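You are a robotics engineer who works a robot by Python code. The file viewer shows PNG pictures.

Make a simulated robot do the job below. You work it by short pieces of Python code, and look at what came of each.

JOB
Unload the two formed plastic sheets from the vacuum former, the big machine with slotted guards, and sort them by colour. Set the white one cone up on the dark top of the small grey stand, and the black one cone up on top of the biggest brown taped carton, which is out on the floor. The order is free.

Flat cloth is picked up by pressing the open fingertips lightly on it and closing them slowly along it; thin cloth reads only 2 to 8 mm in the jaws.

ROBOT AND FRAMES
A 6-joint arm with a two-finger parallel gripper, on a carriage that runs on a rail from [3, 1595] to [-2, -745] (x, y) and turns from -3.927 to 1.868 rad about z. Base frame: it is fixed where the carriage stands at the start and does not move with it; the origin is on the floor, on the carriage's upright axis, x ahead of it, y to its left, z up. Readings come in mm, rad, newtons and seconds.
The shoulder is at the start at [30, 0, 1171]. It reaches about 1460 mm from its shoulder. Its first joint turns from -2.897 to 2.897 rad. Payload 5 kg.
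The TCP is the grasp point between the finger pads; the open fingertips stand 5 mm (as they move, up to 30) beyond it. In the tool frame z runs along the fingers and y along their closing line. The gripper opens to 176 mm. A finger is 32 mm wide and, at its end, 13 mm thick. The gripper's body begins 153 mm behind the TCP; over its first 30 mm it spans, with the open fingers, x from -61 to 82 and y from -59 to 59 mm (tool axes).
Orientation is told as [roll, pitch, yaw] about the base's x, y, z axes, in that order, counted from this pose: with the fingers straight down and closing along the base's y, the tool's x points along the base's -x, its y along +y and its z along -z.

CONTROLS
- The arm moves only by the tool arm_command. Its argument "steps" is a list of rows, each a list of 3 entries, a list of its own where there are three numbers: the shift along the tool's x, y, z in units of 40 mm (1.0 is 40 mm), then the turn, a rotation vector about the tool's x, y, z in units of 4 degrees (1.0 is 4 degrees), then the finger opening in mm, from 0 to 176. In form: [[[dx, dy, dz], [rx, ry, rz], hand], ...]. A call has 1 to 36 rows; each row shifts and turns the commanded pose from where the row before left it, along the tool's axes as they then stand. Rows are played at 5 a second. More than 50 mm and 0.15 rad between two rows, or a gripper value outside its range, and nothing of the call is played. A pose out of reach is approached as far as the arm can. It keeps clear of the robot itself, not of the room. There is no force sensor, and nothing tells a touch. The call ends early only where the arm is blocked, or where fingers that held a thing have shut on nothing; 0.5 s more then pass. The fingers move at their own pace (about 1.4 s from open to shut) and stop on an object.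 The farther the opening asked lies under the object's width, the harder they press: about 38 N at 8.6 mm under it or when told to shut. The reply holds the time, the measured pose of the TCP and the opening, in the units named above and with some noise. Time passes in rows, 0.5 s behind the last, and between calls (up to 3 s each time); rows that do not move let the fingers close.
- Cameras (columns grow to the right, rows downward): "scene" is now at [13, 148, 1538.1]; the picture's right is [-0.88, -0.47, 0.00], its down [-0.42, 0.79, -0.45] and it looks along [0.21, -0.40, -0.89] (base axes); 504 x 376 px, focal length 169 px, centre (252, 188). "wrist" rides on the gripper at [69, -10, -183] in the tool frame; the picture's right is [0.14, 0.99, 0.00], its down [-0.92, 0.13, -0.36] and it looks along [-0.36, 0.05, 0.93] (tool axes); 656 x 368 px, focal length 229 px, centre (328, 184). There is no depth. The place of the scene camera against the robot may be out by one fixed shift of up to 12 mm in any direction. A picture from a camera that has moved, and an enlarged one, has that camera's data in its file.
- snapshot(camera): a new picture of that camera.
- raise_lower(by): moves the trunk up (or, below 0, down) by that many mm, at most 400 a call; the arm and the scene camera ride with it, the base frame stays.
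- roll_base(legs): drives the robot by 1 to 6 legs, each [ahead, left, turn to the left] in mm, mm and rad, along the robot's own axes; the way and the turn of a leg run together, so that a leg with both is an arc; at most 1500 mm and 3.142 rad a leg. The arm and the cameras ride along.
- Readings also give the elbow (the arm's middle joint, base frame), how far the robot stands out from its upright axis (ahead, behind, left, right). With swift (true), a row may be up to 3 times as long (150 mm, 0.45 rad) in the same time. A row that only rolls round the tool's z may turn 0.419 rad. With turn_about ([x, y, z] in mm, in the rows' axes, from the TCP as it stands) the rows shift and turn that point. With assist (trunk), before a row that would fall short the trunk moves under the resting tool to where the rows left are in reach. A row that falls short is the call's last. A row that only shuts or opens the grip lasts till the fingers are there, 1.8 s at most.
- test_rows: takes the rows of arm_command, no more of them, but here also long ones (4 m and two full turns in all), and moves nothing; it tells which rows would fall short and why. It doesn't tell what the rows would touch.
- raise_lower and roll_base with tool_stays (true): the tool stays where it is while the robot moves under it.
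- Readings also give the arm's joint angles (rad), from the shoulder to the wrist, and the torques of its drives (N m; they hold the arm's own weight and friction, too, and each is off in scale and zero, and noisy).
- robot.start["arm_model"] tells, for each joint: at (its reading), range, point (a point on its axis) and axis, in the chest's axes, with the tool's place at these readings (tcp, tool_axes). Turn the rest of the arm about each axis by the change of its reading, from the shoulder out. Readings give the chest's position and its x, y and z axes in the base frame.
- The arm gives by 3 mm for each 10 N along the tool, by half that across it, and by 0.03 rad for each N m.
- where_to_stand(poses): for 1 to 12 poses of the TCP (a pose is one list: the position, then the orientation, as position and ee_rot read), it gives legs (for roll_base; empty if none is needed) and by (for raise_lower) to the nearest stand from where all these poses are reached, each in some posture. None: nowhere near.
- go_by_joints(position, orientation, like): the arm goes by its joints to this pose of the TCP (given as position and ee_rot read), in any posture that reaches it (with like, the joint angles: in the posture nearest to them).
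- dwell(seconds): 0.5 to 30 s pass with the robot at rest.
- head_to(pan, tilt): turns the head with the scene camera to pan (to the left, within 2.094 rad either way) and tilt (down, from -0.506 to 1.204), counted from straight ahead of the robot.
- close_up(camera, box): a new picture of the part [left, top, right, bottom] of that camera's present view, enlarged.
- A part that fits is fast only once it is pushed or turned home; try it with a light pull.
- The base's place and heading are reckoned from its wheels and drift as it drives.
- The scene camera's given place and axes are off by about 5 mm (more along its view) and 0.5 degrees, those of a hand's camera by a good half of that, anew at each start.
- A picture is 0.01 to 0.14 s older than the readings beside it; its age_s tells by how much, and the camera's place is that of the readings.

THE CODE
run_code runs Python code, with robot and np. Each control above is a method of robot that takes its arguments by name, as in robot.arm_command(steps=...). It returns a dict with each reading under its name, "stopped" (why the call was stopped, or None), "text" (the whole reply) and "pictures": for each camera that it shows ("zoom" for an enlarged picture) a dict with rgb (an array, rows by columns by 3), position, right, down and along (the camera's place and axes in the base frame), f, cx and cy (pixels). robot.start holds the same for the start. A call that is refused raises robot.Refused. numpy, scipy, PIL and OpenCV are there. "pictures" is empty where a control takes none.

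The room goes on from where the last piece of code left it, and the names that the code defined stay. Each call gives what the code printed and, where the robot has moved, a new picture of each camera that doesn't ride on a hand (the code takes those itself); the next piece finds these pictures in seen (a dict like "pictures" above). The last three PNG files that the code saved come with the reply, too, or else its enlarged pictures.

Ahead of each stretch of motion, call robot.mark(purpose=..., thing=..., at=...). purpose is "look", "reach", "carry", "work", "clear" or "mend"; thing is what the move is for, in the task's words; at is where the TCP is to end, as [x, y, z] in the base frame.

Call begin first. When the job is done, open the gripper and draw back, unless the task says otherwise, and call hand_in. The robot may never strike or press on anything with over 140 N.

Request:
begin()

```text
The code runs in /workdir/runs/start0.
t: 0.0
position: [562.9, -204.3, 1176.6]
ee_rot: [0.002, 0.001, -0.001]
finger_gap: 175.9
joint angles: [0.365, 0.229, 0.0, 2.077, 0.0, 0.834, -0.365]
joint torques: [0.28, -34.24, -1.55, -19.42, -0.1, 0.12, -0.04]
elbow: [208.2, -69.0, 1793.4]
trunk travel left (down, up): [-138.0, 212.0]
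robot x, y, heading: [1.3, 1.3, -0.003]
stands out: [631.0, 247.0, 1825.0, 976.0]
chest position: [-0.2, -0.7, 1170.0]
chest axes: [[1.0, 0.0, 0.0], [0.0, 1.0, 0.0], [0.0, 0.0, 1.0]]
head pan, tilt: [-1.082, 1.1]
at 0 s; pictures: scene
```

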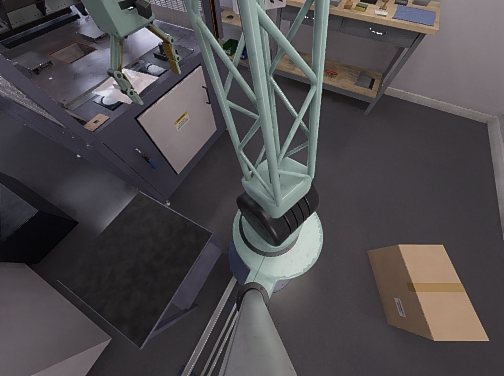

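```python
import json
from PIL import Image
s=robot.start
for k,v in s.items():
    if k=='pictures':
        for c,p in v.items(): print(c,{a:(b if a!='rgb' else b.shape) for a,b in p.items()})
    else: print(k,v)
w=robot.snapshot(camera='wrist')
print(w.keys())
p=w['pictures']['wrist']
print({a:(b if a!='rgb' else b.shape) for a,b in p.items()})
Image.fromarray(p['rgb']).resize((1312,736),Image.LANCZOS).save('w0.png')
Image.fromarray(s['pictures']['scene']['rgb']).resize((1512,1128),Image.LANCZOS).save('s0.png')
```

```text
stopped None
text t: 0.0
position: [562.9, -204.3, 1176.6]
ee_rot: [0.002, 0.001, -0.001]
finger_gap: 175.9
joint angles: [0.365, 0.229, 0.0, 2.077, 0.0, 0.834, -0.365]
joint torques: [0.28, -34.24, -1.55, -19.42, -0.1, 0.12, -0.04]
elbow: [208.2, -69.0, 1793.4]
trunk travel left (down, up): [-138.0, 212.0]
robot x, y, heading: [1.3, 1.3, -0.003]
stands out: [631.0, 247.0, 1825.0, 976.0]
chest position: [-0.2, -0.7, 1170.0]
chest axes: [[1.0, 0.0, 0.0], [0.0, 1.0, 0.0], [0.0, 0.0, 1.0]]
head pan, tilt: [-1.082, 1.1]
t 0.0
position [562.9, -204.3, 1176.6]
ee_rot [0.002, 0.001, -0.001]
finger_gap 175.9
joint angles [0.365, 0.229, 0.0, 2.077, 0.0, 0.834, -0.365]
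joint torques [0.28, -34.24, -1.55, -19.42, -0.1, 0.12, -0.04]
elbow [208.2, -69.0, 1793.4]
trunk travel left (down, up) [-138.0, 212.0]
robot x, y, heading [1.3, 1.3, -0.003]
stands out [631.0, 247.0, 1825.0, 976.0]
chest position [-0.2, -0.7, 1170.0]
chest axes [[1.0, 0.0, 0.0], [0.0, 1.0, 0.0], [0.0, 0.0, 1.0]]
head pan, tilt [-1.082, 1.1]
scene {'position': array([  13. ,  148. , 1538.1]), 'right': array([-0.8833, -0.4688,  0.    ]), 'down': array([-0.4176,  0.7867, -0.4547]), 'along': array([ 0.2132, -0.4016, -0.8906]), 'f': 168.9, 'cx': 252.0, 'cy': 188.0, 'age_s': 0.048, 'rgb': (376, 504, 3)}
wrist {'position': array([ 493.2, -214.1, 1361.3]), 'right': array([-1.384e-01,  9.904e-01,  5.000e-04]), 'down': array([0.9232, 0.1288, 0.3623]), 'along': array([ 0.3587,  0.0505, -0.9321]), 'f': 228.8, 'cx': 328.0, 'cy': 184.0, 'age_s': 0.056, 'rgb': (368, 656, 3)}
arm_model {'at': [0.3653, 0.22934, 0.0, 2.07747, 0.0, 0.83479, -0.3653], 'range': [[-2.86234, 2.86234], [-1.46608, 2.05949], [0.0, 0.0], [0.03491, 2.56563], [-2.86234, 2.86234], [-2.00713, 2.00713], [-3.00197, 3.00197]], 'point': [[30.0, 0.0, -178.0], [30.0, 0.0, 0.0], [71.4, -15.8, 189.8], [208.9, -68.4, 622.4], [341.3, -119.1, 554.7], [562.7, -203.8, 339.9], [562.7, -203.8, 269.9]], 'axis': [[0.0, 0.0, -1.0], [0.3573, 0.934, 0.0], [0.0, 0.0, 0.0], [0.3573, 0.934, 0.0], [0.6923, -0.2648, -0.6713], [0.3572, 0.934, -0.0001], [0.0, -0.0001, -1.0]], 'slides': [False, False, False, False, False, False, False], 'tcp': [562.7, -203.8, 6.9], 'tool_axes': [[-1.0, -0.0001, 0.0], [-0.0001, 1.0, -0.0001], [0.0, -0.0001, -1.0]]}
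dict_keys(['stopped', 'text', 'taken', 'pictures'])
{'position': array([ 493.2, -214.1, 1361.3]), 'right': array([-1.384e-01,  9.904e-01,  5.000e-04]), 'down': array([0.9232, 0.1288, 0.3623]), 'along': array([ 0.3587,  0.0505, -0.9321]), 'f': 228.8, 'cx': 328.0, 'cy': 184.0, 'age_s': 0.056, 'rgb': (368, 656, 3)}
at 0 s; pictures: w0.png, s0.png
```

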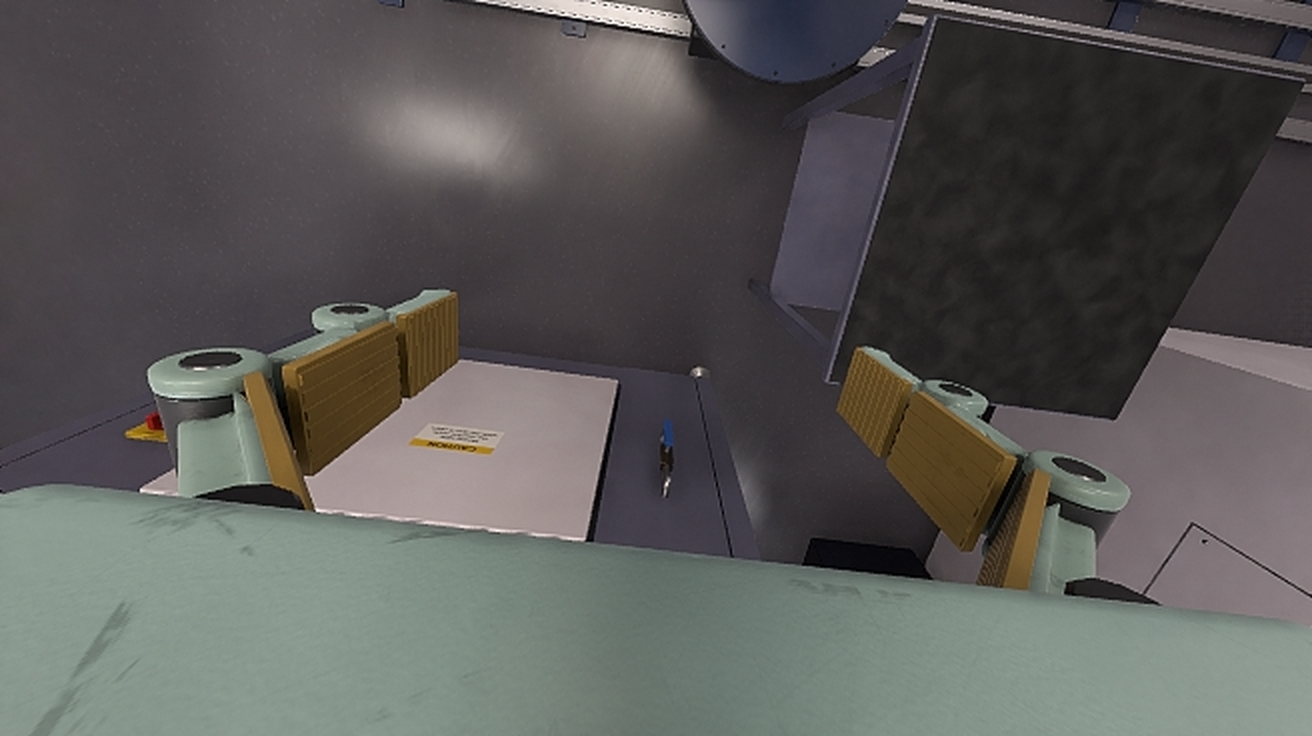

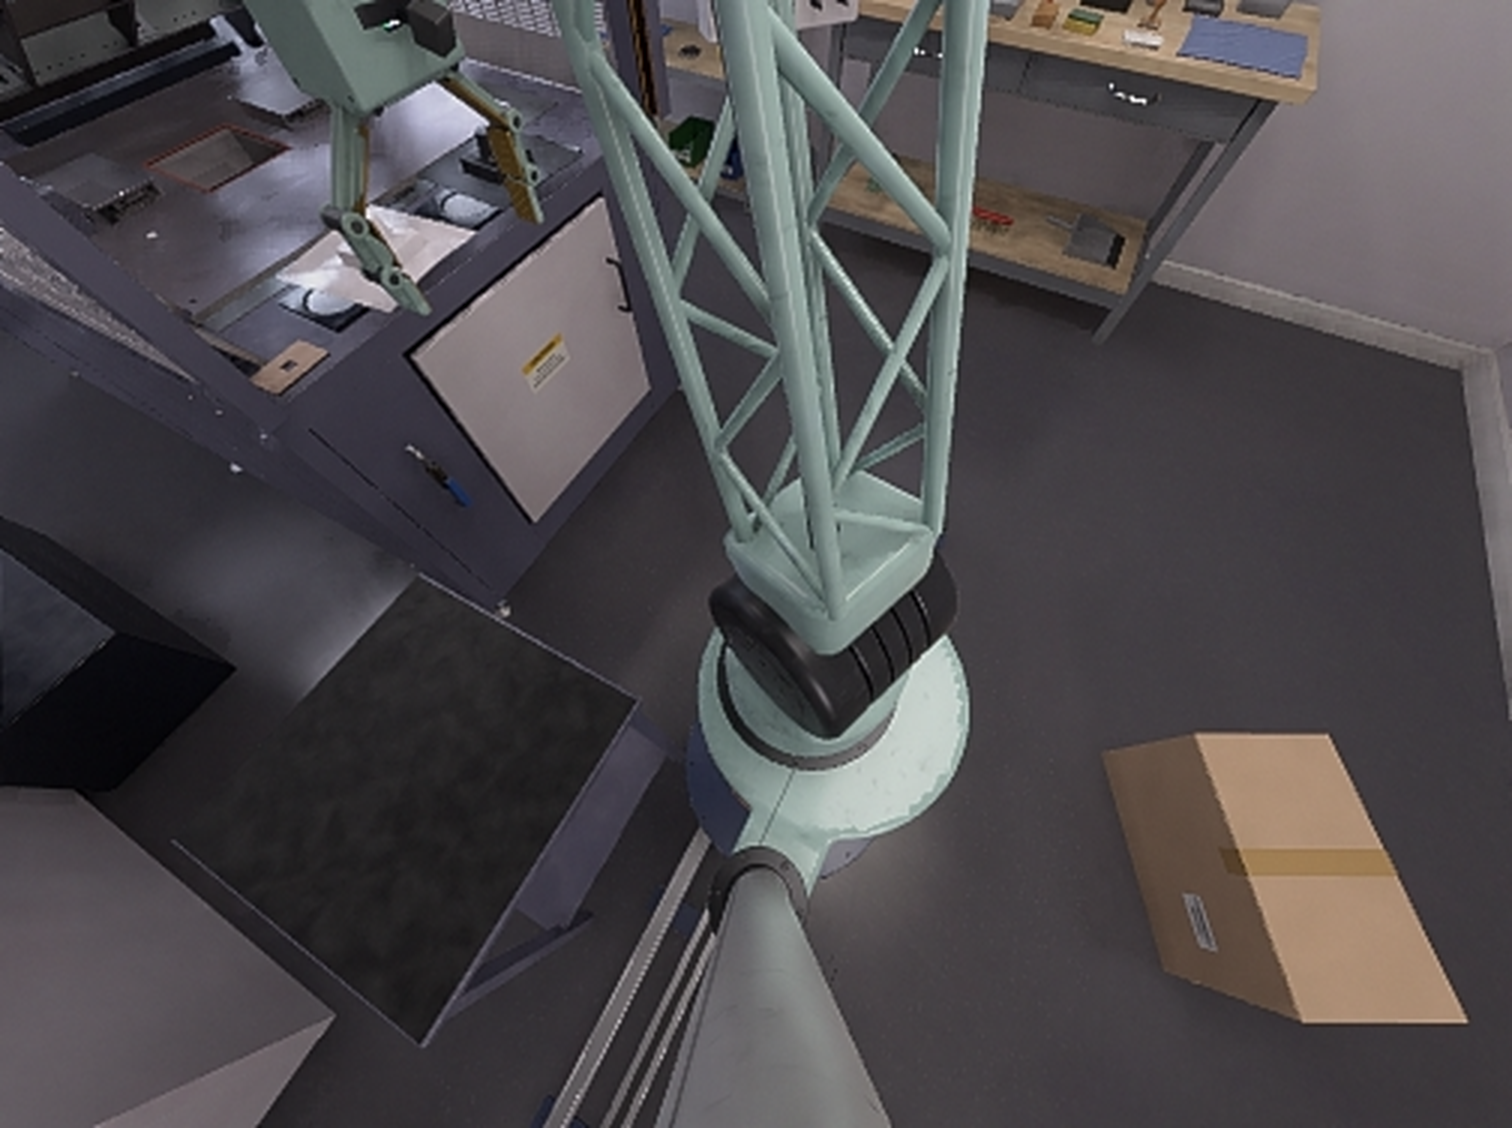

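```python
S0=s['pictures']['scene']; W0=p
z=robot.close_up(camera='scene',box=[70,30,196,124]); Z0=z['pictures']['zoom']
print({a:(b if a!='rgb' else b.shape) for a,b in Z0.items()})
def save(p,name,k=2):
    im=Image.fromarray(p['rgb']); im.resize((int(im.width*k),int(im.height*k)),Image.LANCZOS).save(name)
save(Z0,'z0.png')
robot.mark(purpose='look',thing='formed plastic sheets in the vacuum former',at=[563,-204,1177])
r=robot.head_to(pan=-0.45,tilt=0.55)
print(r['text'])
S1=robot.snapshot(camera='scene')['pictures']['scene']
save(S1,'s1.png',3)
```

```text
{'position': array([  13. ,  148. , 1538.1]), 'right': array([-0.8833, -0.4688,  0.    ]), 'down': array([-0.4176,  0.7867, -0.4547]), 'along': array([ 0.2132, -0.4016, -0.8906]), 'f': 675.6, 'cx': 728.0, 'cy': 632.0, 'age_s': 0.048, 'rgb': (376, 504, 3)}
t: 1.4
position: [563.0, -204.3, 1176.6]
ee_rot: [0.002, 0.001, -0.001]
finger_gap: 175.9
joint angles: [0.365, 0.229, 0.0, 2.077, 0.0, 0.834, -0.365]
joint torques: [0.33, -35.05, -1.46, -19.52, -0.13, 0.21, -0.02]
elbow: [208.2, -69.0, 1793.4]
trunk travel left (down, up): [-138.0, 212.0]
robot x, y, heading: [1.3, 1.3, -0.003]
stands out: [631.0, 247.0, 1825.0, 976.0]
chest position: [-0.2, -0.7, 1170.0]
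chest axes: [[1.0, 0.0, 0.0], [0.0, 1.0, 0.0], [0.0, 0.0, 1.0]]
head pan, tilt: [-0.452, 0.55]
at 1 s; pictures: scene, z0.png, s1.png
```

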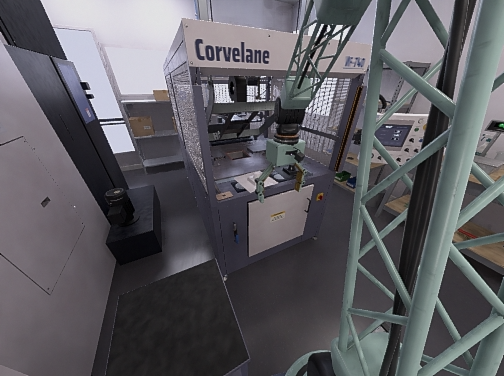

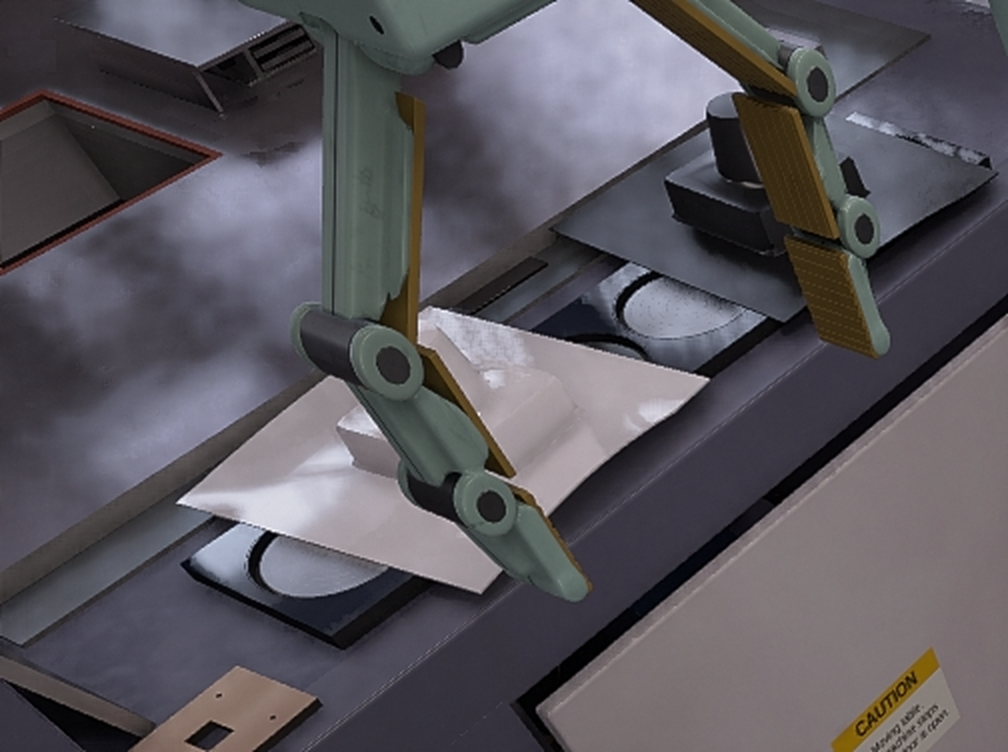

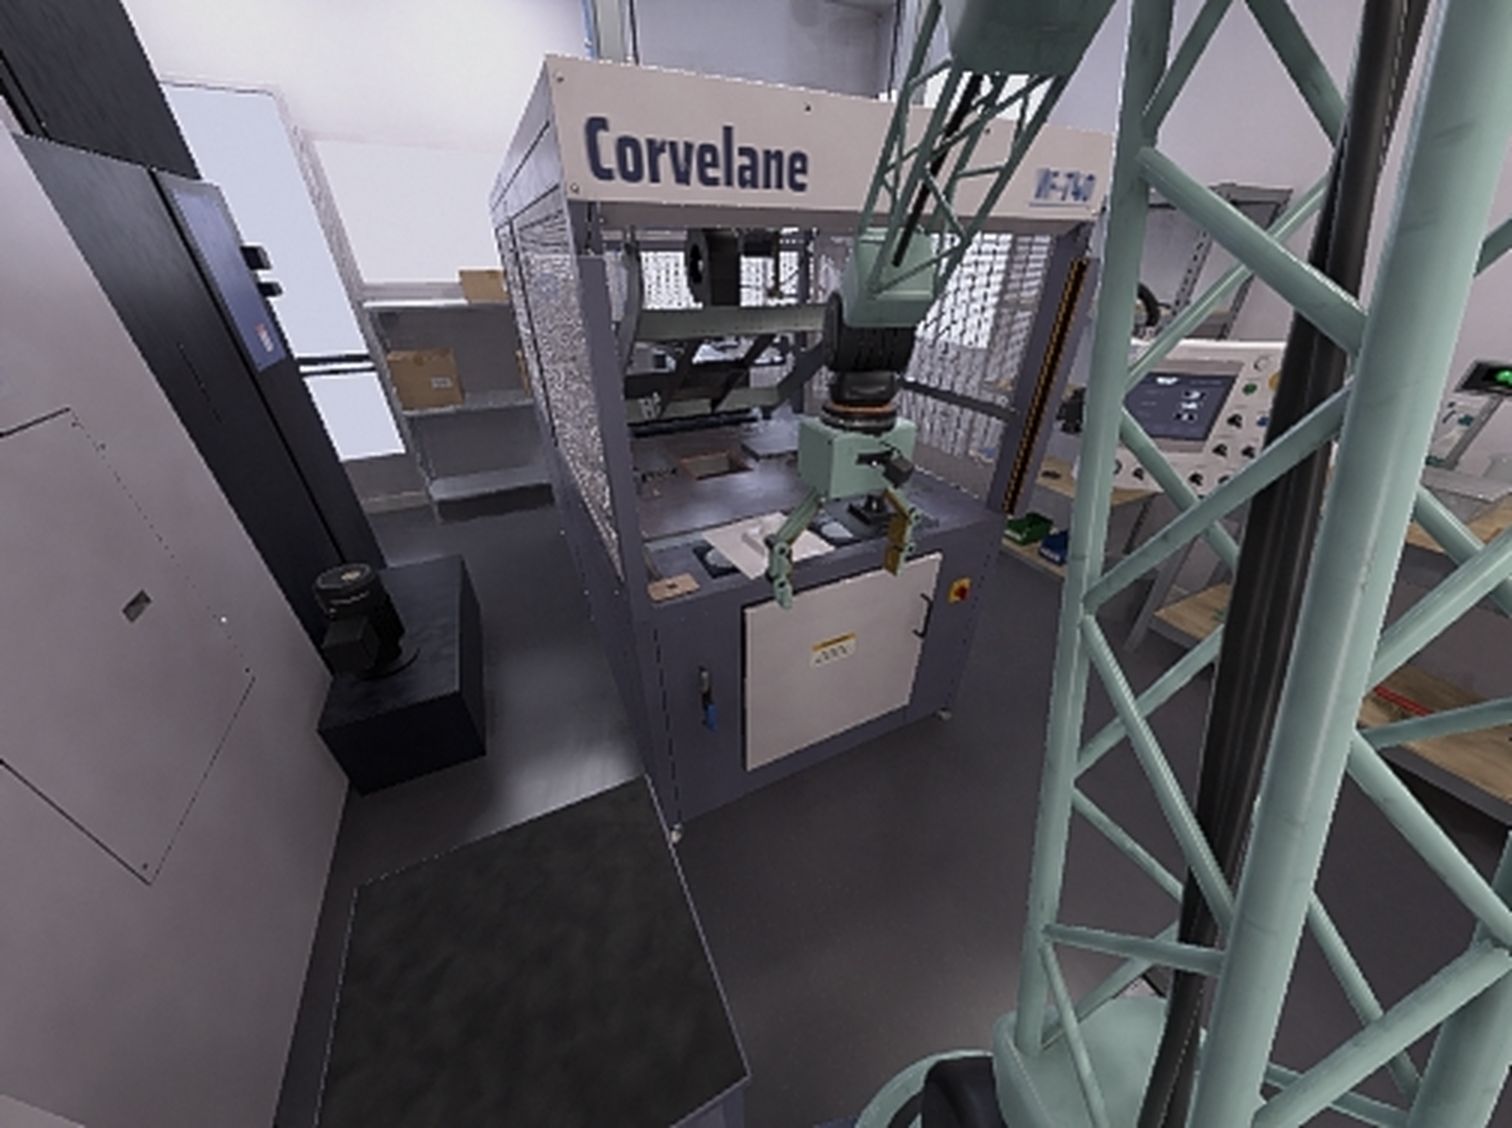

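```python
def info(p): print({a:(b if a!='rgb' else b.shape) for a,b in p.items()})
info(S1)
def zoom(box,cam='scene'):
    return robot.close_up(camera=cam,box=box)['pictures']['zoom']
Z1=zoom([222,150,306,213]); save(Z1,'z1.png',2.5); info(Z1)
Z2=zoom([260,140,344,203]); save(Z2,'z2.png',2.5)
Z3=zoom([170,50,380,207]); save(Z3,'z3.png',2.5)
```

```text
{'position': array([  72.8,  165. , 1587. ]), 'right': array([-0.4365, -0.8997,  0.    ]), 'down': array([-0.4699,  0.228 , -0.8527]), 'along': array([ 0.7672, -0.3722, -0.5223]), 'f': 168.9, 'cx': 252.0, 'cy': 188.0, 'age_s': 0.034, 'rgb': (376, 504, 3)}
{'position': array([  72.8,  165. , 1587. ]), 'right': array([-0.4365, -0.8997,  0.    ]), 'down': array([-0.4699,  0.228 , -0.8527]), 'along': array([ 0.7672, -0.3722, -0.5223]), 'f': 1008.0, 'cx': 180.4, 'cy': 226.8, 'age_s': 0.034, 'rgb': (376, 504, 3)}
at 1 s; pictures: z1.png, z2.png, z3.png
```

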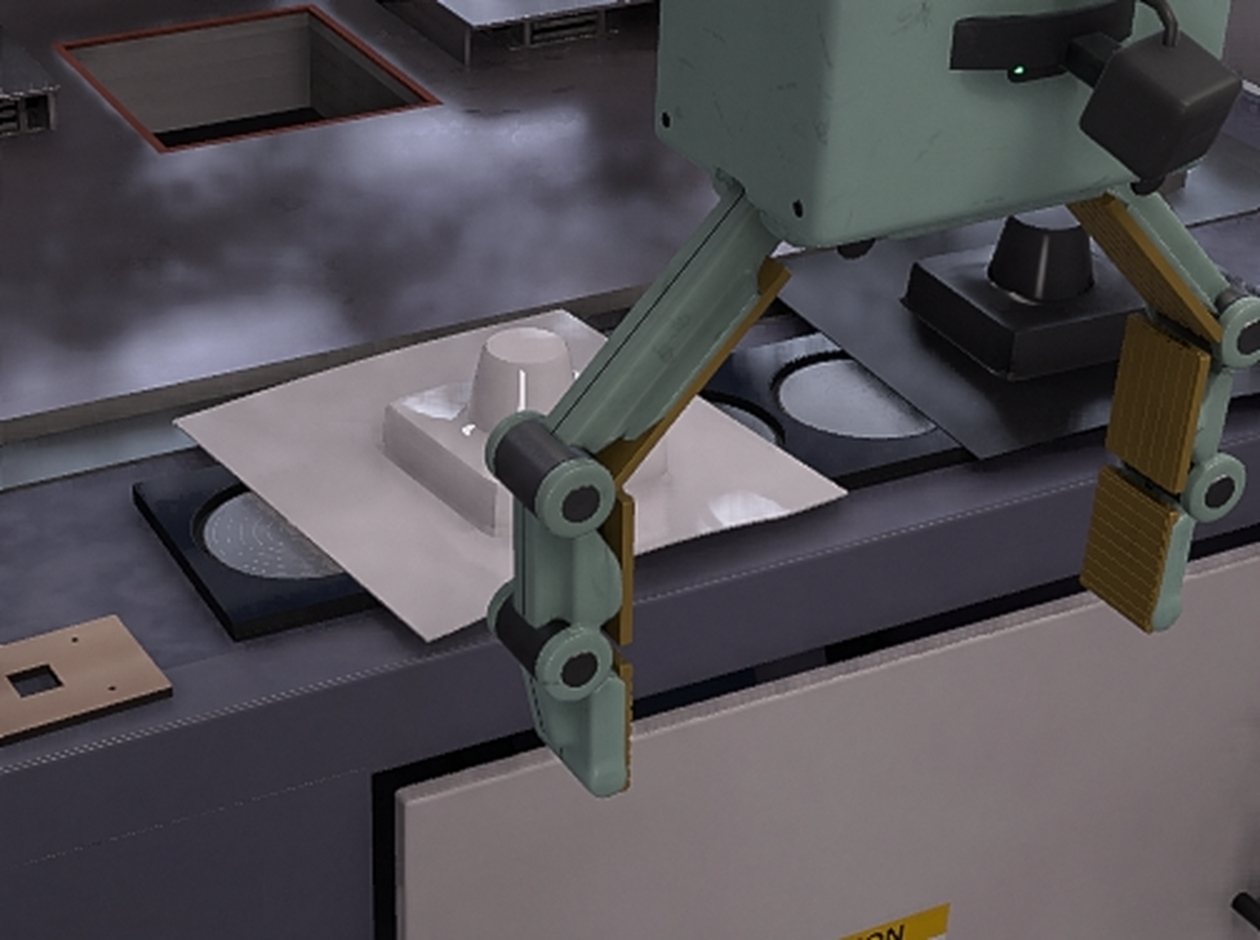

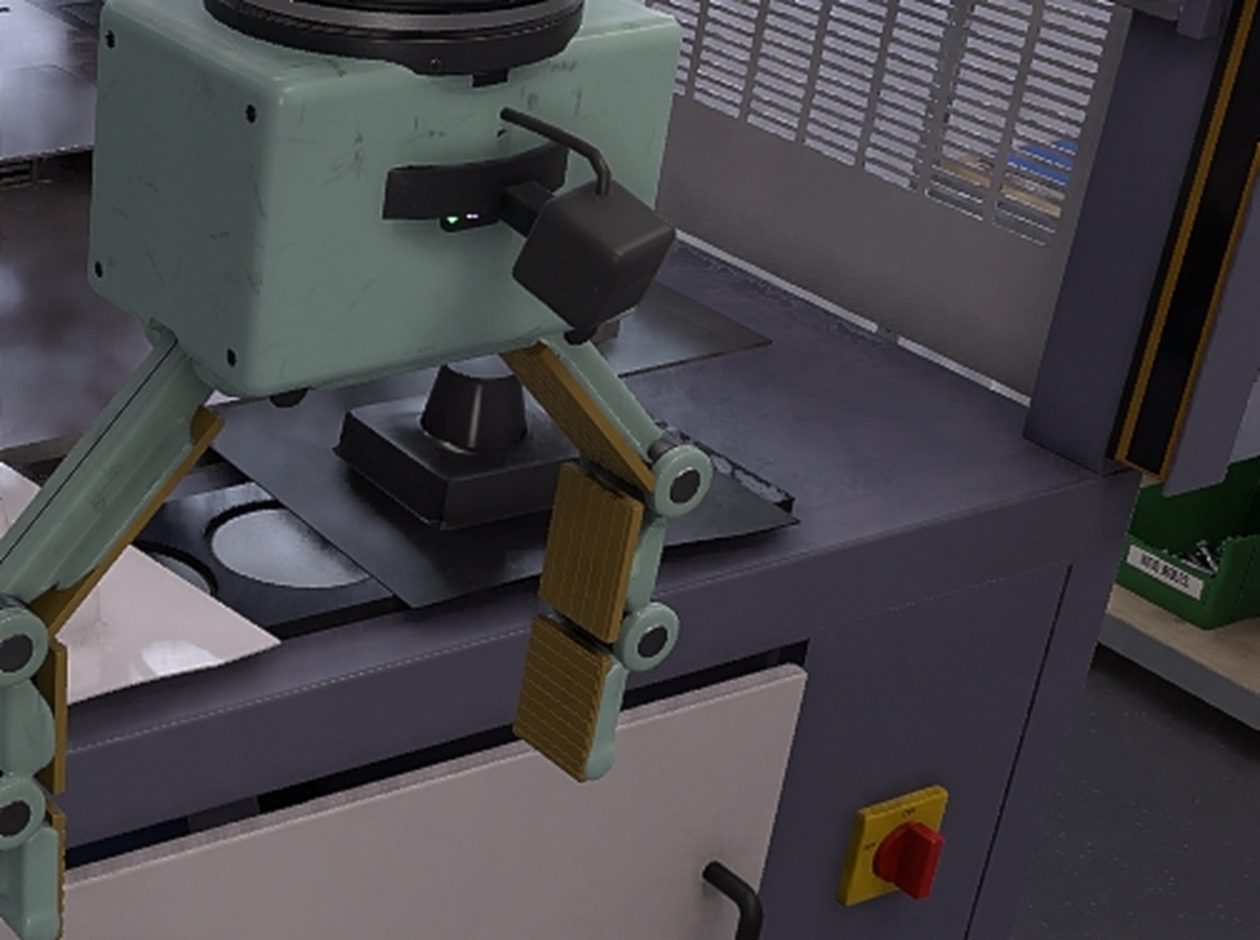

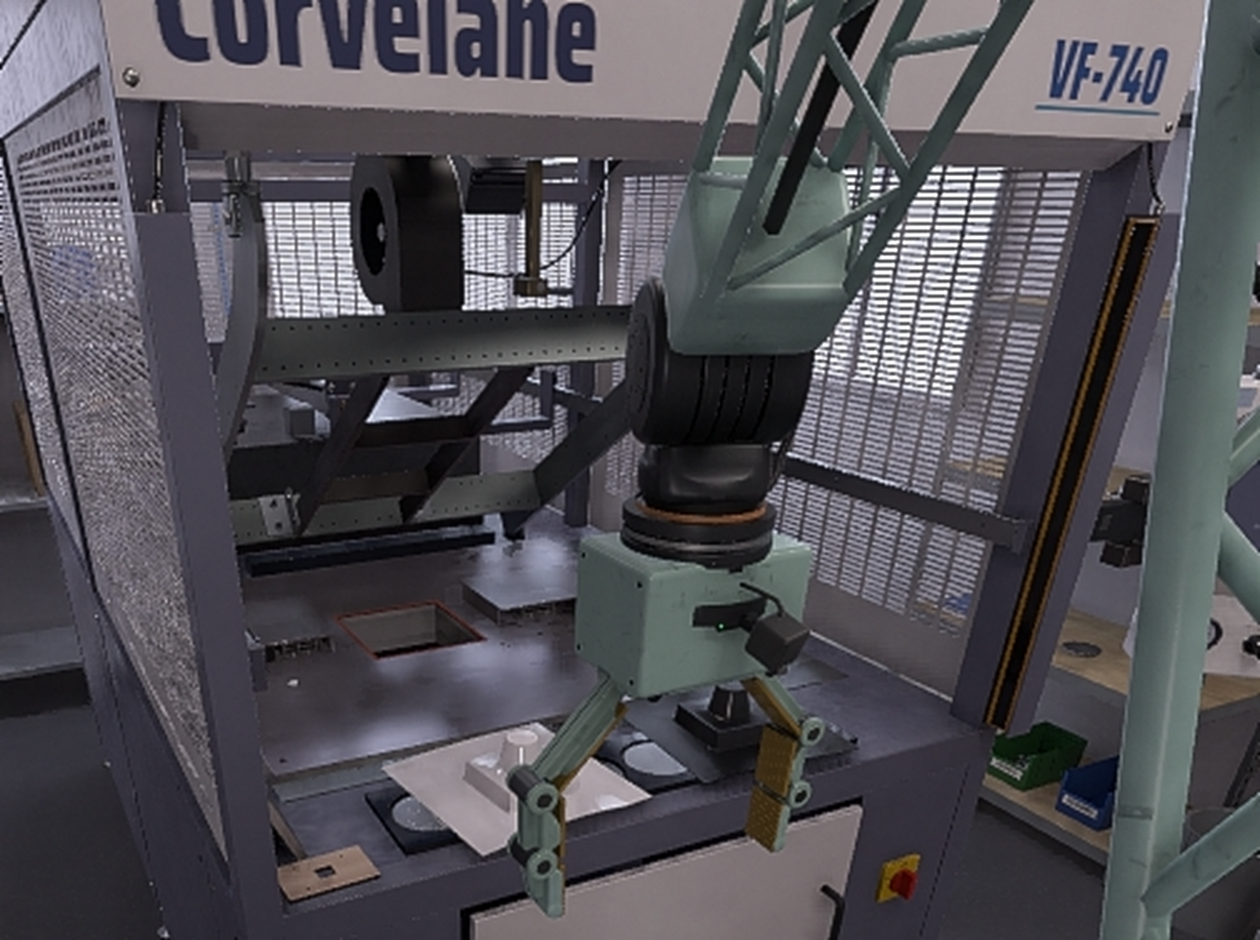

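```python
def ray(p,u,v,k=1):
    u=u/k; v=v/k
    d=p['along']+p['right']*(u-p['cx'])/p['f']+p['down']*(v-p['cy'])/p['f']
    return np.array(p['position'],float), d/np.linalg.norm(d)
def tri(*rs):
    A=np.zeros((3,3));b=np.zeros(3)
    for o,d in rs:
        M=np.eye(3)-np.outer(d,d);A+=M;b+=M@o
    x=np.linalg.solve(A,b)
    return x.round(1),[round(float(np.linalg.norm(np.cross(x-o,d))),1) for o,d in rs]
def onz(r,z): o,d=r; return (o+d*(z-o[2])/d[2]).round(1)
def onx(r,x): o,d=r; return (o+d*(x-o[0])/d[0]).round(1)
def proj(p,X,k=1):
    v=np.array(X,float)-p['position']; z=v@p['along']
    return np.array([p['cx']+p['f']*(v@p['right'])/z,p['cy']+p['f']*(v@p['down'])/z])*k
print('white corners')
for a,b in [((177,502),(173,422)),((481,594),(427,641)),((710,379),(848,492)),((428,307),(563,310))]:
    print(tri(ray(Z0,*a,2),ray(Z1,*b,2.5)))
print('black')
print(tri(ray(Z0,781,322,2),ray(Z1,981,459,2.5)))
print(tri(ray(Z0,998,173,2),ray(Z2,800,521,2.5)))
print('door top left',tri(ray(Z0,537,708,2),ray(Z1,398,793,2.5)))
print('door bottom left',tri(ray(S0,534,521,3),ray(S1,749,770,3),ray(W0,618,380,2)))
print('door top right',tri(ray(S0,602,198,3),ray(Z2,803,668,2.5),ray(W0,141,489,2)))
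print('foot',tri(ray(S0,503,609,3),ray(S1,676,833,3),ray(W0,699,372,2)))
print('stand',tri(ray(S0,419,574,3),ray(S1,645,774,3),ray(W0,829,381,2)))
print('stand',tri(ray(S0,639,701,3),ray(S1,749,1076,3),ray(W0,934,16,2)))
print('stand',tri(ray(S0,174,841,3),ray(S1,358,887,3),ray(W0,1116,419,2)))
print('stand',tri(ray(S0,424,1046,3),ray(W0,1304,78,2)))
```

```text
white corners
(array([1242. , -234.1,  930.8]), [2.1, 2.1])
(array([1007.4, -276.8,  912.2]), [1.5, 1.5])
(array([1043.2, -546. ,  910.7]), [1.7, 1.7])
(array([1271.9, -492.5,  931.5]), [1.4, 1.4])
black
(array([1009.7, -605.5,  933.1]), [1.1, 1.1])
(array([1025.7, -896.2,  913.6]), [1.8, 1.8])
door top left (array([ 984.1, -250.2,  844.5]), [2.2, 2.2])
door bottom left (array([ 967.2, -246.8,  254.9]), [2.6, 2.6, 1.6])
door top right (array([ 932.4, -817. ,  878.8]), [4.5, 2.8, 6.0])
foot (array([993.4,  -8.1,  55.5]), [2.1, 1.9, 3.7])
stand (array([724.6,  82.7, 729. ]), [1.7, 4.1, 3.7])
stand (array([260.6,  82.6, 713.3]), [0.2, 1.0, 0.8])
stand (array([728.8, 553.7, 720.2]), [1.6, 2.6, 4.2])
stand (array([257.9, 554.6, 712.3]), [1.8, 1.8])
at 1 s; pictures: none, as the robot has not moved
```

```python
b1=onz(ray(S0,1103,752,3),0); b2=onz(ray(S0,1165,968,3),0); print(b1,b2)
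up=np.array([0,0,1.])
print(tri((b1,up),ray(S0,1196,734,3)),tri((b2,up),ray(S0,1302,1022,3)))
for h in (380,420,460):
    print(h,[onz(ray(S0,*q,3),h) for q in [(1196,734),(1329,735),(1467,1022),(1302,1022)]])
print('foot right',onz(ray(S1,944,716,3),20), 'foot left',onz(ray(S1,676,833,3),20))
for x in (960,990):
  print('x',x)
  for n,q in dict(hdrL=(116,97),hdrR=(1174,139),postLin=(283,905),postLtop=(190,215),postRin=(987,725),lcTop=(1130,216),ledge=(600,850)).items():
    print(n,onx(ray(Z3,*q,2.5),x))
for zz in (900,920):
  print('z',zz)
  print([onz(ray(Z1,*q,2.5),zz) for q in [(173,422),(427,641),(848,492),(563,310)]])
  print([onz(ray(Z2,*q,2.5),zz) for q in [(412,607),(800,521)]],onz(ray(Z0,551,229,2),zz))
  print('ledge edge',onz(ray(Z1,0,768,2.5),zz-15),onz(ray(Z2,1105,474,2.5),zz-15))
```

```text
[-780.7 -477.5    0. ] [-1009.1   -39.5     0. ]
(array([-781.3, -476.7,  343.2]), [1.0, 1.0]) (array([-1009.8,   -35.5,   344.4]), [4.1, 4.1])
380 [array([-757.4, -456.8,  380. ]), array([-1014.8,  -591. ,   380. ]), array([-1236. ,  -161.9,   380. ]), array([-980. ,  -26.1,  380. ])]
420 [array([-730.8, -435.9,  420. ]), array([-979.3, -565.5,  420. ]), array([-1192.8,  -151.2,   420. ]), array([-945.7,  -20.1,  420. ])]
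460 [array([-704.2, -415. ,  460. ]), array([-943.8, -540. ,  460. ]), array([-1149.7,  -140.5,   460. ]), array([-911.4,  -14.1,  460. ])]
foot right [ 1007.8 -1119.1    20. ] foot left [1015.7  -10.4   20. ]
x 960
hdrL [ 960.    23.8 1651.8]
hdrR [  960.  -1104.5  1651.1]
postLin [960.  -16.9 950.8]
postLtop [ 960.   -16.  1581.8]
postRin [  960.  -1068.6   941.7]
lcTop [  960.  -1067.4  1578.2]
ledge [ 960.  -413.5  909. ]
x 990
hdrL [ 990.   19. 1654.]
hdrR [  990.  -1147.5  1653.2]
postLin [990.  -23.  929.3]
postLtop [ 990.   -22.1 1581.7]
postRin [  990.  -1110.3   919.9]
lcTop [  990.  -1109.   1577.9]
ledge [ 990.  -433.   886.1]
z 900
[array([1295.7, -250.3,  900. ]), array([1023.7, -283. ,  900. ]), array([1057.7, -554.9,  900. ]), array([1328.5, -522.2,  900. ])]
[array([1058.2, -642.7,  900. ]), array([1044. , -914.5,  900. ])] [1336.4 -664.1  900. ]
ledge edge [1033.5  -64.5  885. ] [ 1030.8 -1158.3   885. ]
z 920
[array([1260.1, -238.2,  920. ]), array([ 996., -270.,  920.]), array([1029.1, -533.9,  920. ]), array([1292. , -502.2,  920. ])]
[array([1029.5, -619.2,  920. ]), array([1015.7, -883.1,  920. ])] [1294.9 -638.7  920. ]
ledge edge [1006.1  -58.   905. ] [ 1003.5 -1120.6   905. ]
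at 1 s; pictures: none, as the robot has not moved
```

```python
Z4=zoom([336,90,504,215]); save(Z4,'z4.png',2.5)
for y in (-1150,-1300,-1500):
    print(y,[ (lambda o,d:(o+d*(y-o[1])/d[1]).round())(*ray(S1,*q,3)) for q in [(1130,340),(1295,345),(1240,495),(1075,480)]])
print(tri(ray(S0,858,22,3),ray(S1,1240,495,3)))
for pose in ([1145,-385,965,0,-0.35,0],[1160,-760,965,0,-0.35,0]):
    print(robot.where_to_stand(poses=[pose]))
print(robot.where_to_stand(poses=[[1145,-385,965,0,-0.35,0],[1160,-760,965,0,-0.35,0]]))
```

```text
-1150 [array([  828., -1150.,  1419.]), array([  539., -1150.,  1445.]), array([  504., -1150.,  1164.]), array([  841., -1150.,  1074.])]
-1300 [array([  914., -1300.,  1400.]), array([  592., -1300.,  1429.]), array([  553., -1300.,  1116.]), array([  928., -1300.,  1015.])]
-1500 [array([ 1029., -1500.,  1374.]), array([  663., -1500.,  1408.]), array([  619., -1500.,  1051.]), array([ 1045., -1500.,   937.])]
(array([  762. , -1932.8,   910.7]), [1.6, 1.6])
{'stopped': None, 'text': 'legs: [[-0.5, -227.1, 0.0]]\nby: 0.0', 'legs': [[-0.5, -227.1, 0.0]], 'by': 0.0, 'pictures': {}}
{'stopped': None, 'text': 'legs: [[-1.1, -527.1, 0.0]]\nby: 0.0', 'legs': [[-1.1, -527.1, 0.0]], 'by': 0.0, 'pictures': {}}
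{'stopped': None, 'text': 'legs: [[-0.9, -450.0, 0.0]]\nby: 100.0', 'legs': [[-0.9, -450.0, 0.0]], 'by': 100.0, 'pictures': {}}
at 1 s; pictures: scene, z4.png
```

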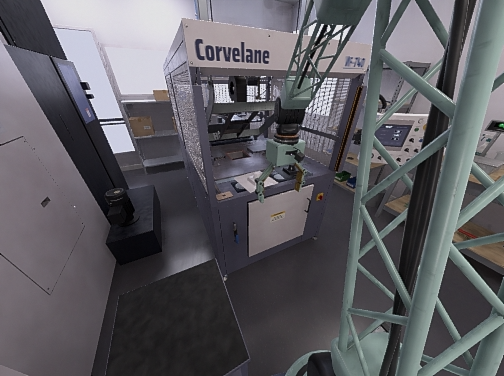

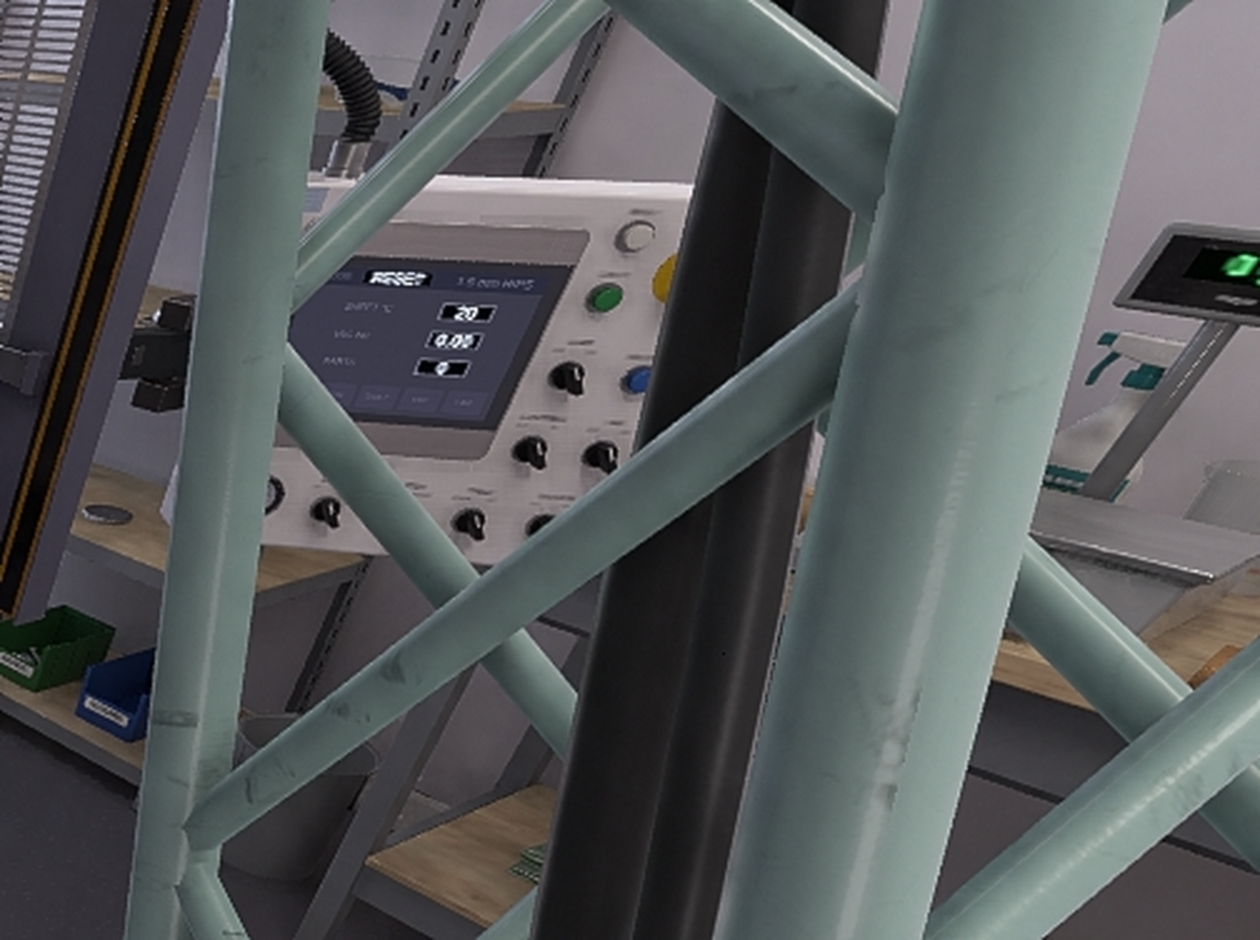

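```python
robot.mark(purpose='reach',thing='white formed plastic sheet',at=[562,-744,1177])
r=robot.roll_base(legs=[[-1.1,-540,0]])
print(r['text'])
S2=robot.snapshot(camera='scene')['pictures']['scene']; info(S2)
save(S2,'s2.png',3)
def zat(P,X,w=84,cam='scene'):
    H,W=P['rgb'].shape[:2]
    u,v=proj(P,X); h=w*H/W
    l=min(max(u-w/2,0),W-w); t=min(max(v-h/2,0),H-h)
    return zoom([int(l),int(t),int(l)+w,int(t)+int(round(h))],cam)
Z5=zat(S2,[1145,-385,930]); save(Z5,'z5.png',2.5)
Z6=zat(S2,[1160,-760,930]); save(Z6,'z6.png',2.5)
```

```text
t: 4.8
position: [560.2, -742.4, 1177.7]
ee_rot: [0.001, 0.001, -0.002]
finger_gap: 175.9
joint angles: [0.367, 0.23, 0.0, 2.077, 0.002, 0.836, -0.367]
joint torques: [0.28, -34.83, -1.86, -18.86, -0.09, 0.04, 0.01]
elbow: [209.1, -603.7, 1793.1]
trunk travel left (down, up): [-138.0, 212.0]
robot x, y, heading: [-1.3, -537.9, -0.002]
stands out: [631.0, 247.0, 2362.0, 438.0]
chest position: [-1.4, -537.4, 1171.1]
chest axes: [[1.0, -0.0035, 0.0], [0.0035, 1.0, -0.0001], [0.0, 0.0001, 1.0]]
head pan, tilt: [-0.452, 0.55]
{'position': array([  72.4, -372.3, 1587. ]), 'right': array([-4.396e-01, -8.982e-01,  1.000e-04]), 'down': array([-0.4691,  0.2295, -0.8528]), 'along': array([ 0.766 , -0.3749, -0.5222]), 'f': 168.9, 'cx': 252.0, 'cy': 188.0, 'age_s': 0.048, 'rgb': (376, 504, 3)}
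at 5 s; pictures: scene, s2.png, z5.png, z6.png
```

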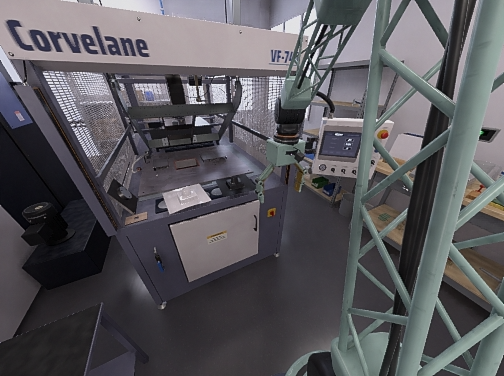

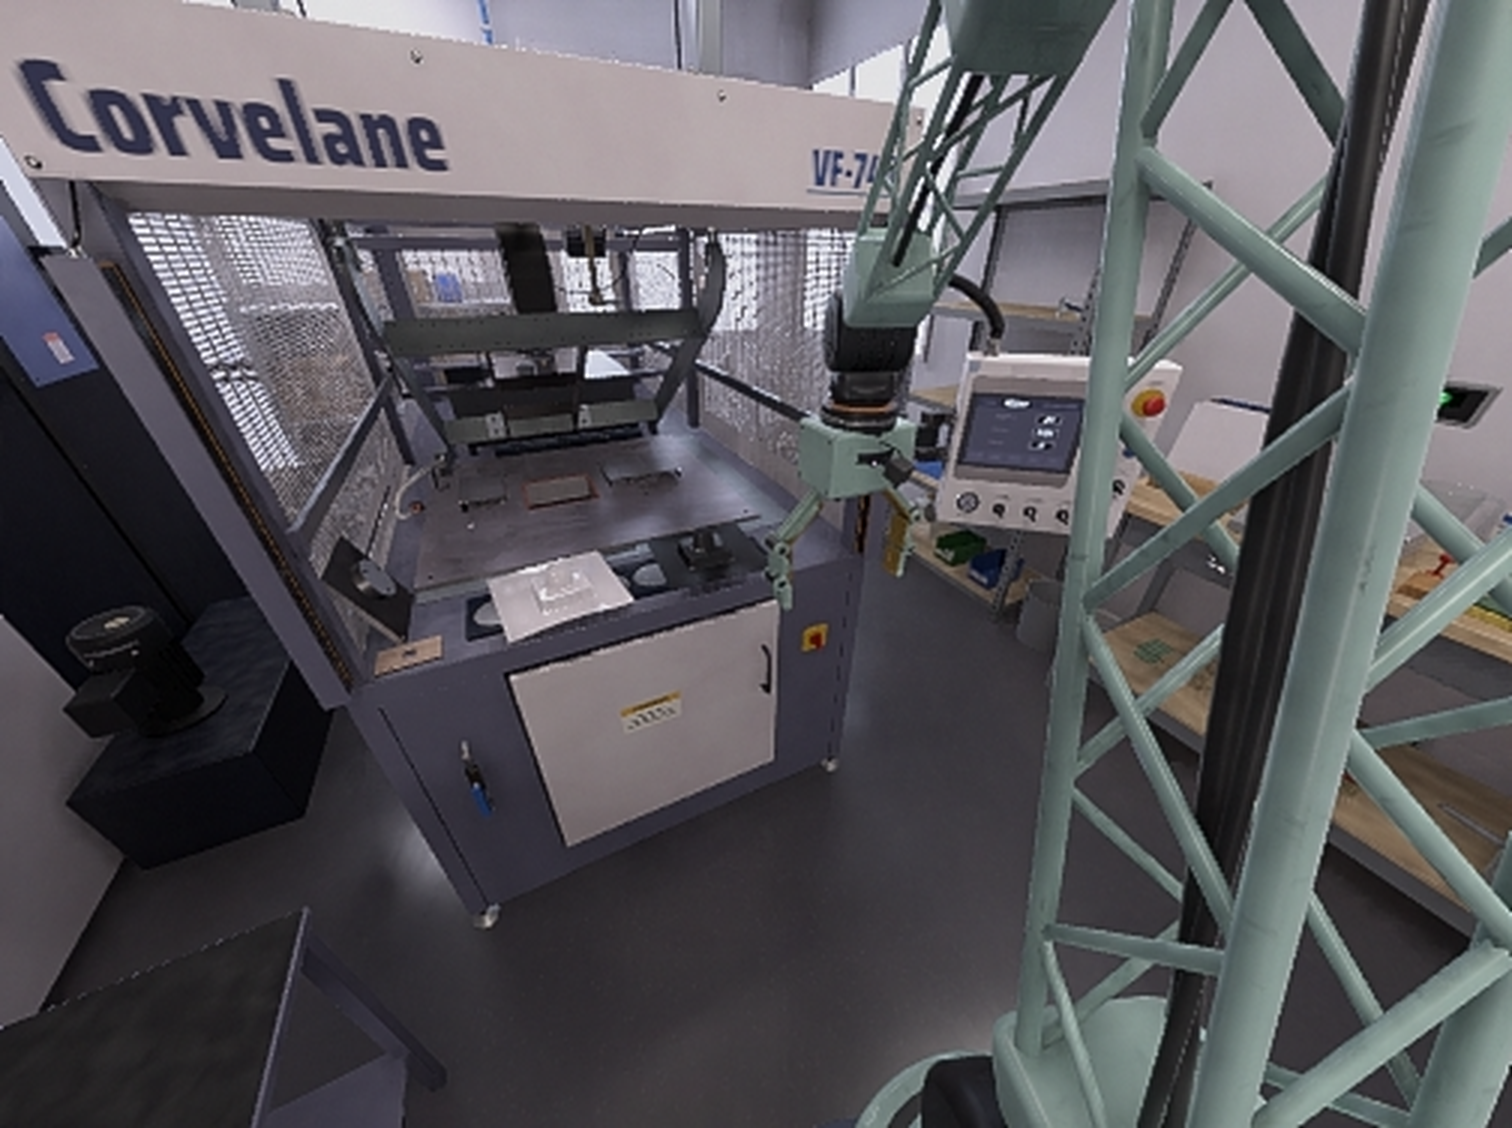

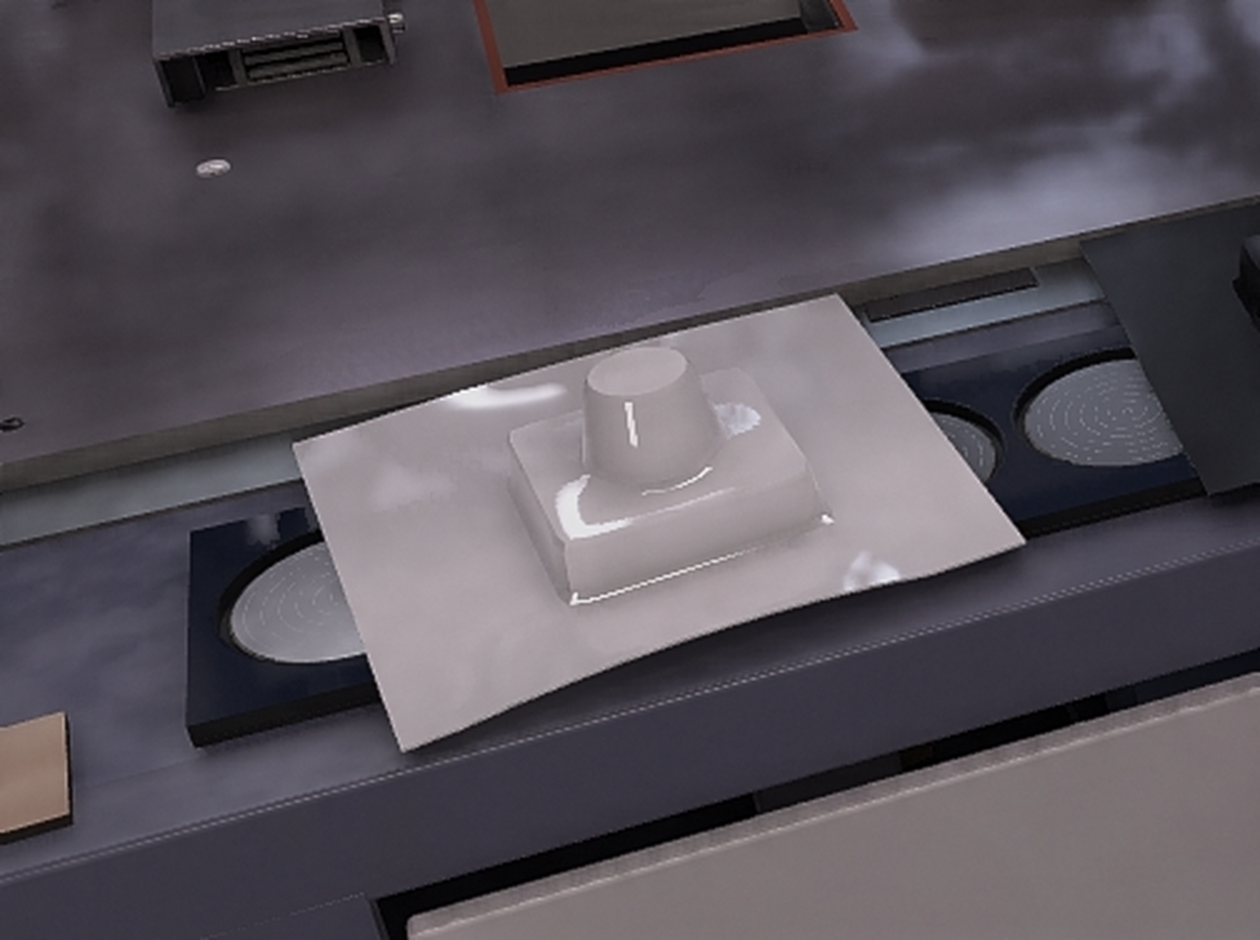

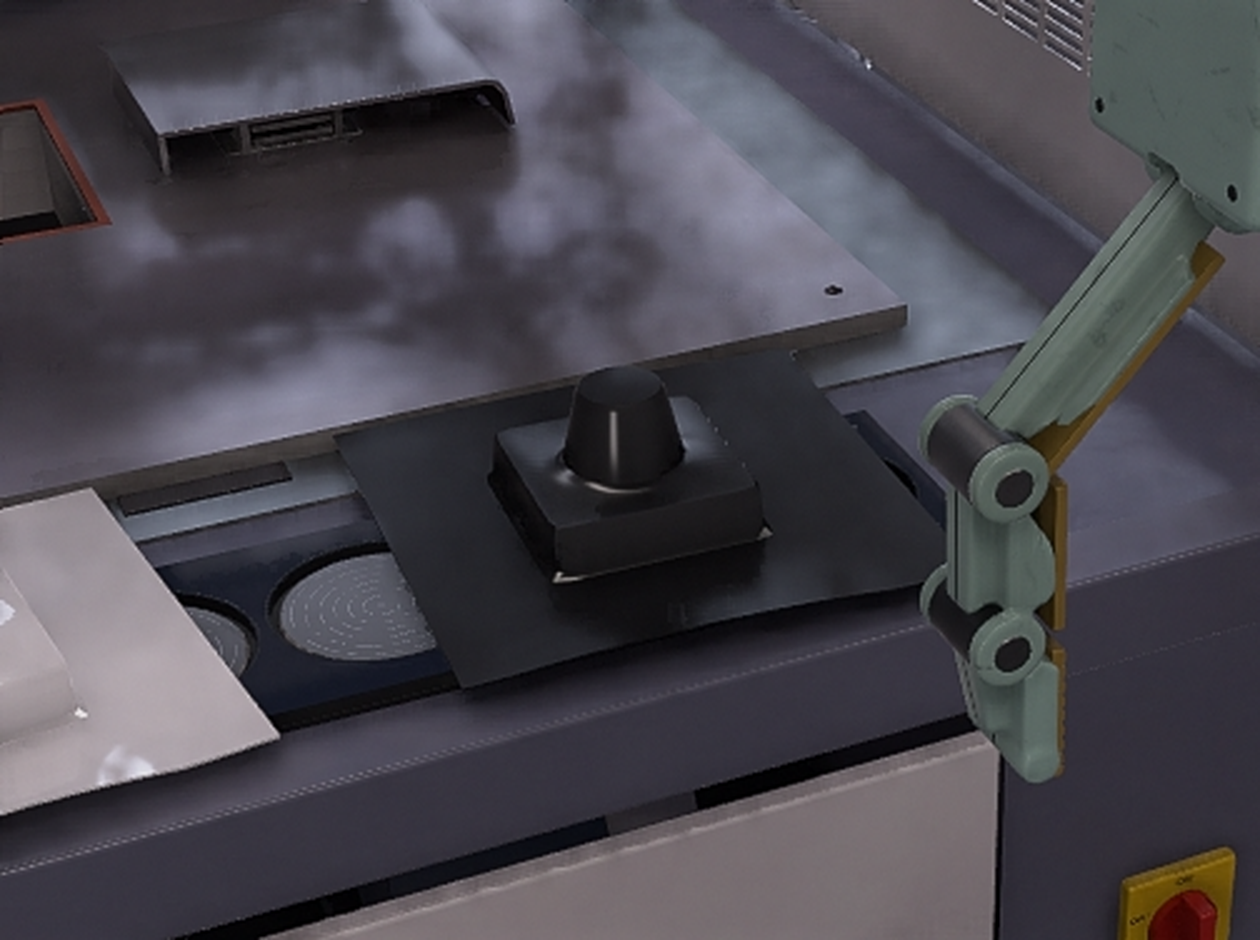

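```python
k=2.5
print('white corners')
for a,b in [((293,444),(173,422)),((403,751),(427,641)),((1026,542),(848,492)),((837,294),(563,310))]:
    print(tri(ray(Z5,*a,k),ray(Z1,*b,k)))
print('cone top',tri(ray(Z5,637,371,k),ray(Z1,526,347,k)))
print('boss top BL',tri(ray(Z5,510,432,k),ray(Z1,387,405,k)))
print('boss bot FL',tri(ray(Z5,572,603,k),ray(Z1,494,535,k)))
print('black')
print(tri(ray(Z6,464,688,k),ray(Z2,412,607,k)))
print('boss top FL',tri(ray(Z6,555,527,k),ray(Z2,444,480,k)))
print('boss bot FL',tri(ray(Z6,556,581,k),ray(Z2,441,529,k)))
print('boss top BL',tri(ray(Z6,497,433,k),ray(Z2,347,410,k)))
print('boss bot BL',tri(ray(Z6,488,477,k),ray(Z2,334,451,k)))
print('cone top',tri(ray(Z6,620,386,k),ray(Z2,478,362,k)))
print('stand',tri(ray(S2,306,908,3),ray(S1,645,774,3),ray(W0,829,381,2)))
print('hdr',tri(ray(S2,28,177,3),ray(Z3,116,97,k)))
print('clamp frame',tri(ray(S2,386,323,3),ray(Z3,268,318,k)))
print('panel TL screen',tri(ray(S2,1085,398,3),ray(Z4,573,266,k)))
print('panel knob',tri(ray(S2,998,510,3),ray(Z4,326,512,k)))
print('lightcurtain',tri(ray(S2,48,258,3),ray(Z3,135,214,k)))
```

```text
white corners
(array([1264.6, -239.6,  918. ]), [0.4, 0.4])
(array([1000. , -271.9,  916.9]), [0.1, 0.1])
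(array([1031.8, -536.1,  917.6]), [0.4, 0.4])
(array([1294. , -503.2,  919.2]), [0.3, 0.3])
cone top (array([1135.9, -394.9,  988.7]), [0.4, 0.4])
boss top BL (array([1185.5, -335.9,  943.8]), [0.2, 0.2])
boss bot FL (array([1073.3, -345.3,  918.2]), [0.4, 0.4])
black
(array([1035.2, -624.1,  915.4]), [0.5, 0.5])
boss top FL (array([1111.7, -698.6,  942.9]), [0.6, 0.6])
boss bot FL (array([1104.2, -694.6,  915.9]), [0.2, 0.2])
boss top BL (array([1216.1, -703.6,  943.2]), [0.4, 0.4])
boss bot BL (array([1215.5, -696.3,  918. ]), [0.1, 0.1])
cone top (array([1162.5, -754.9,  985.5]), [1.0, 1.0])
stand (array([727.5,  83.2, 724.2]), [2.6, 3.8, 4.1])
hdr (array([ 997.7,   17.8, 1654.8]), [0.2, 0.2])
clamp frame (array([1442.2, -192.7, 1467.7]), [2.6, 2.6])
panel TL screen (array([  703. , -1400.8,  1343.3]), [2.2, 2.2])
panel knob (array([  811.8, -1383.1,  1060.5]), [0.2, 0.2])
lightcurtain (array([ 960.2,   23.4, 1582.8]), [0.3, 0.3])
at 5 s; pictures: none, as the robot has not moved
```

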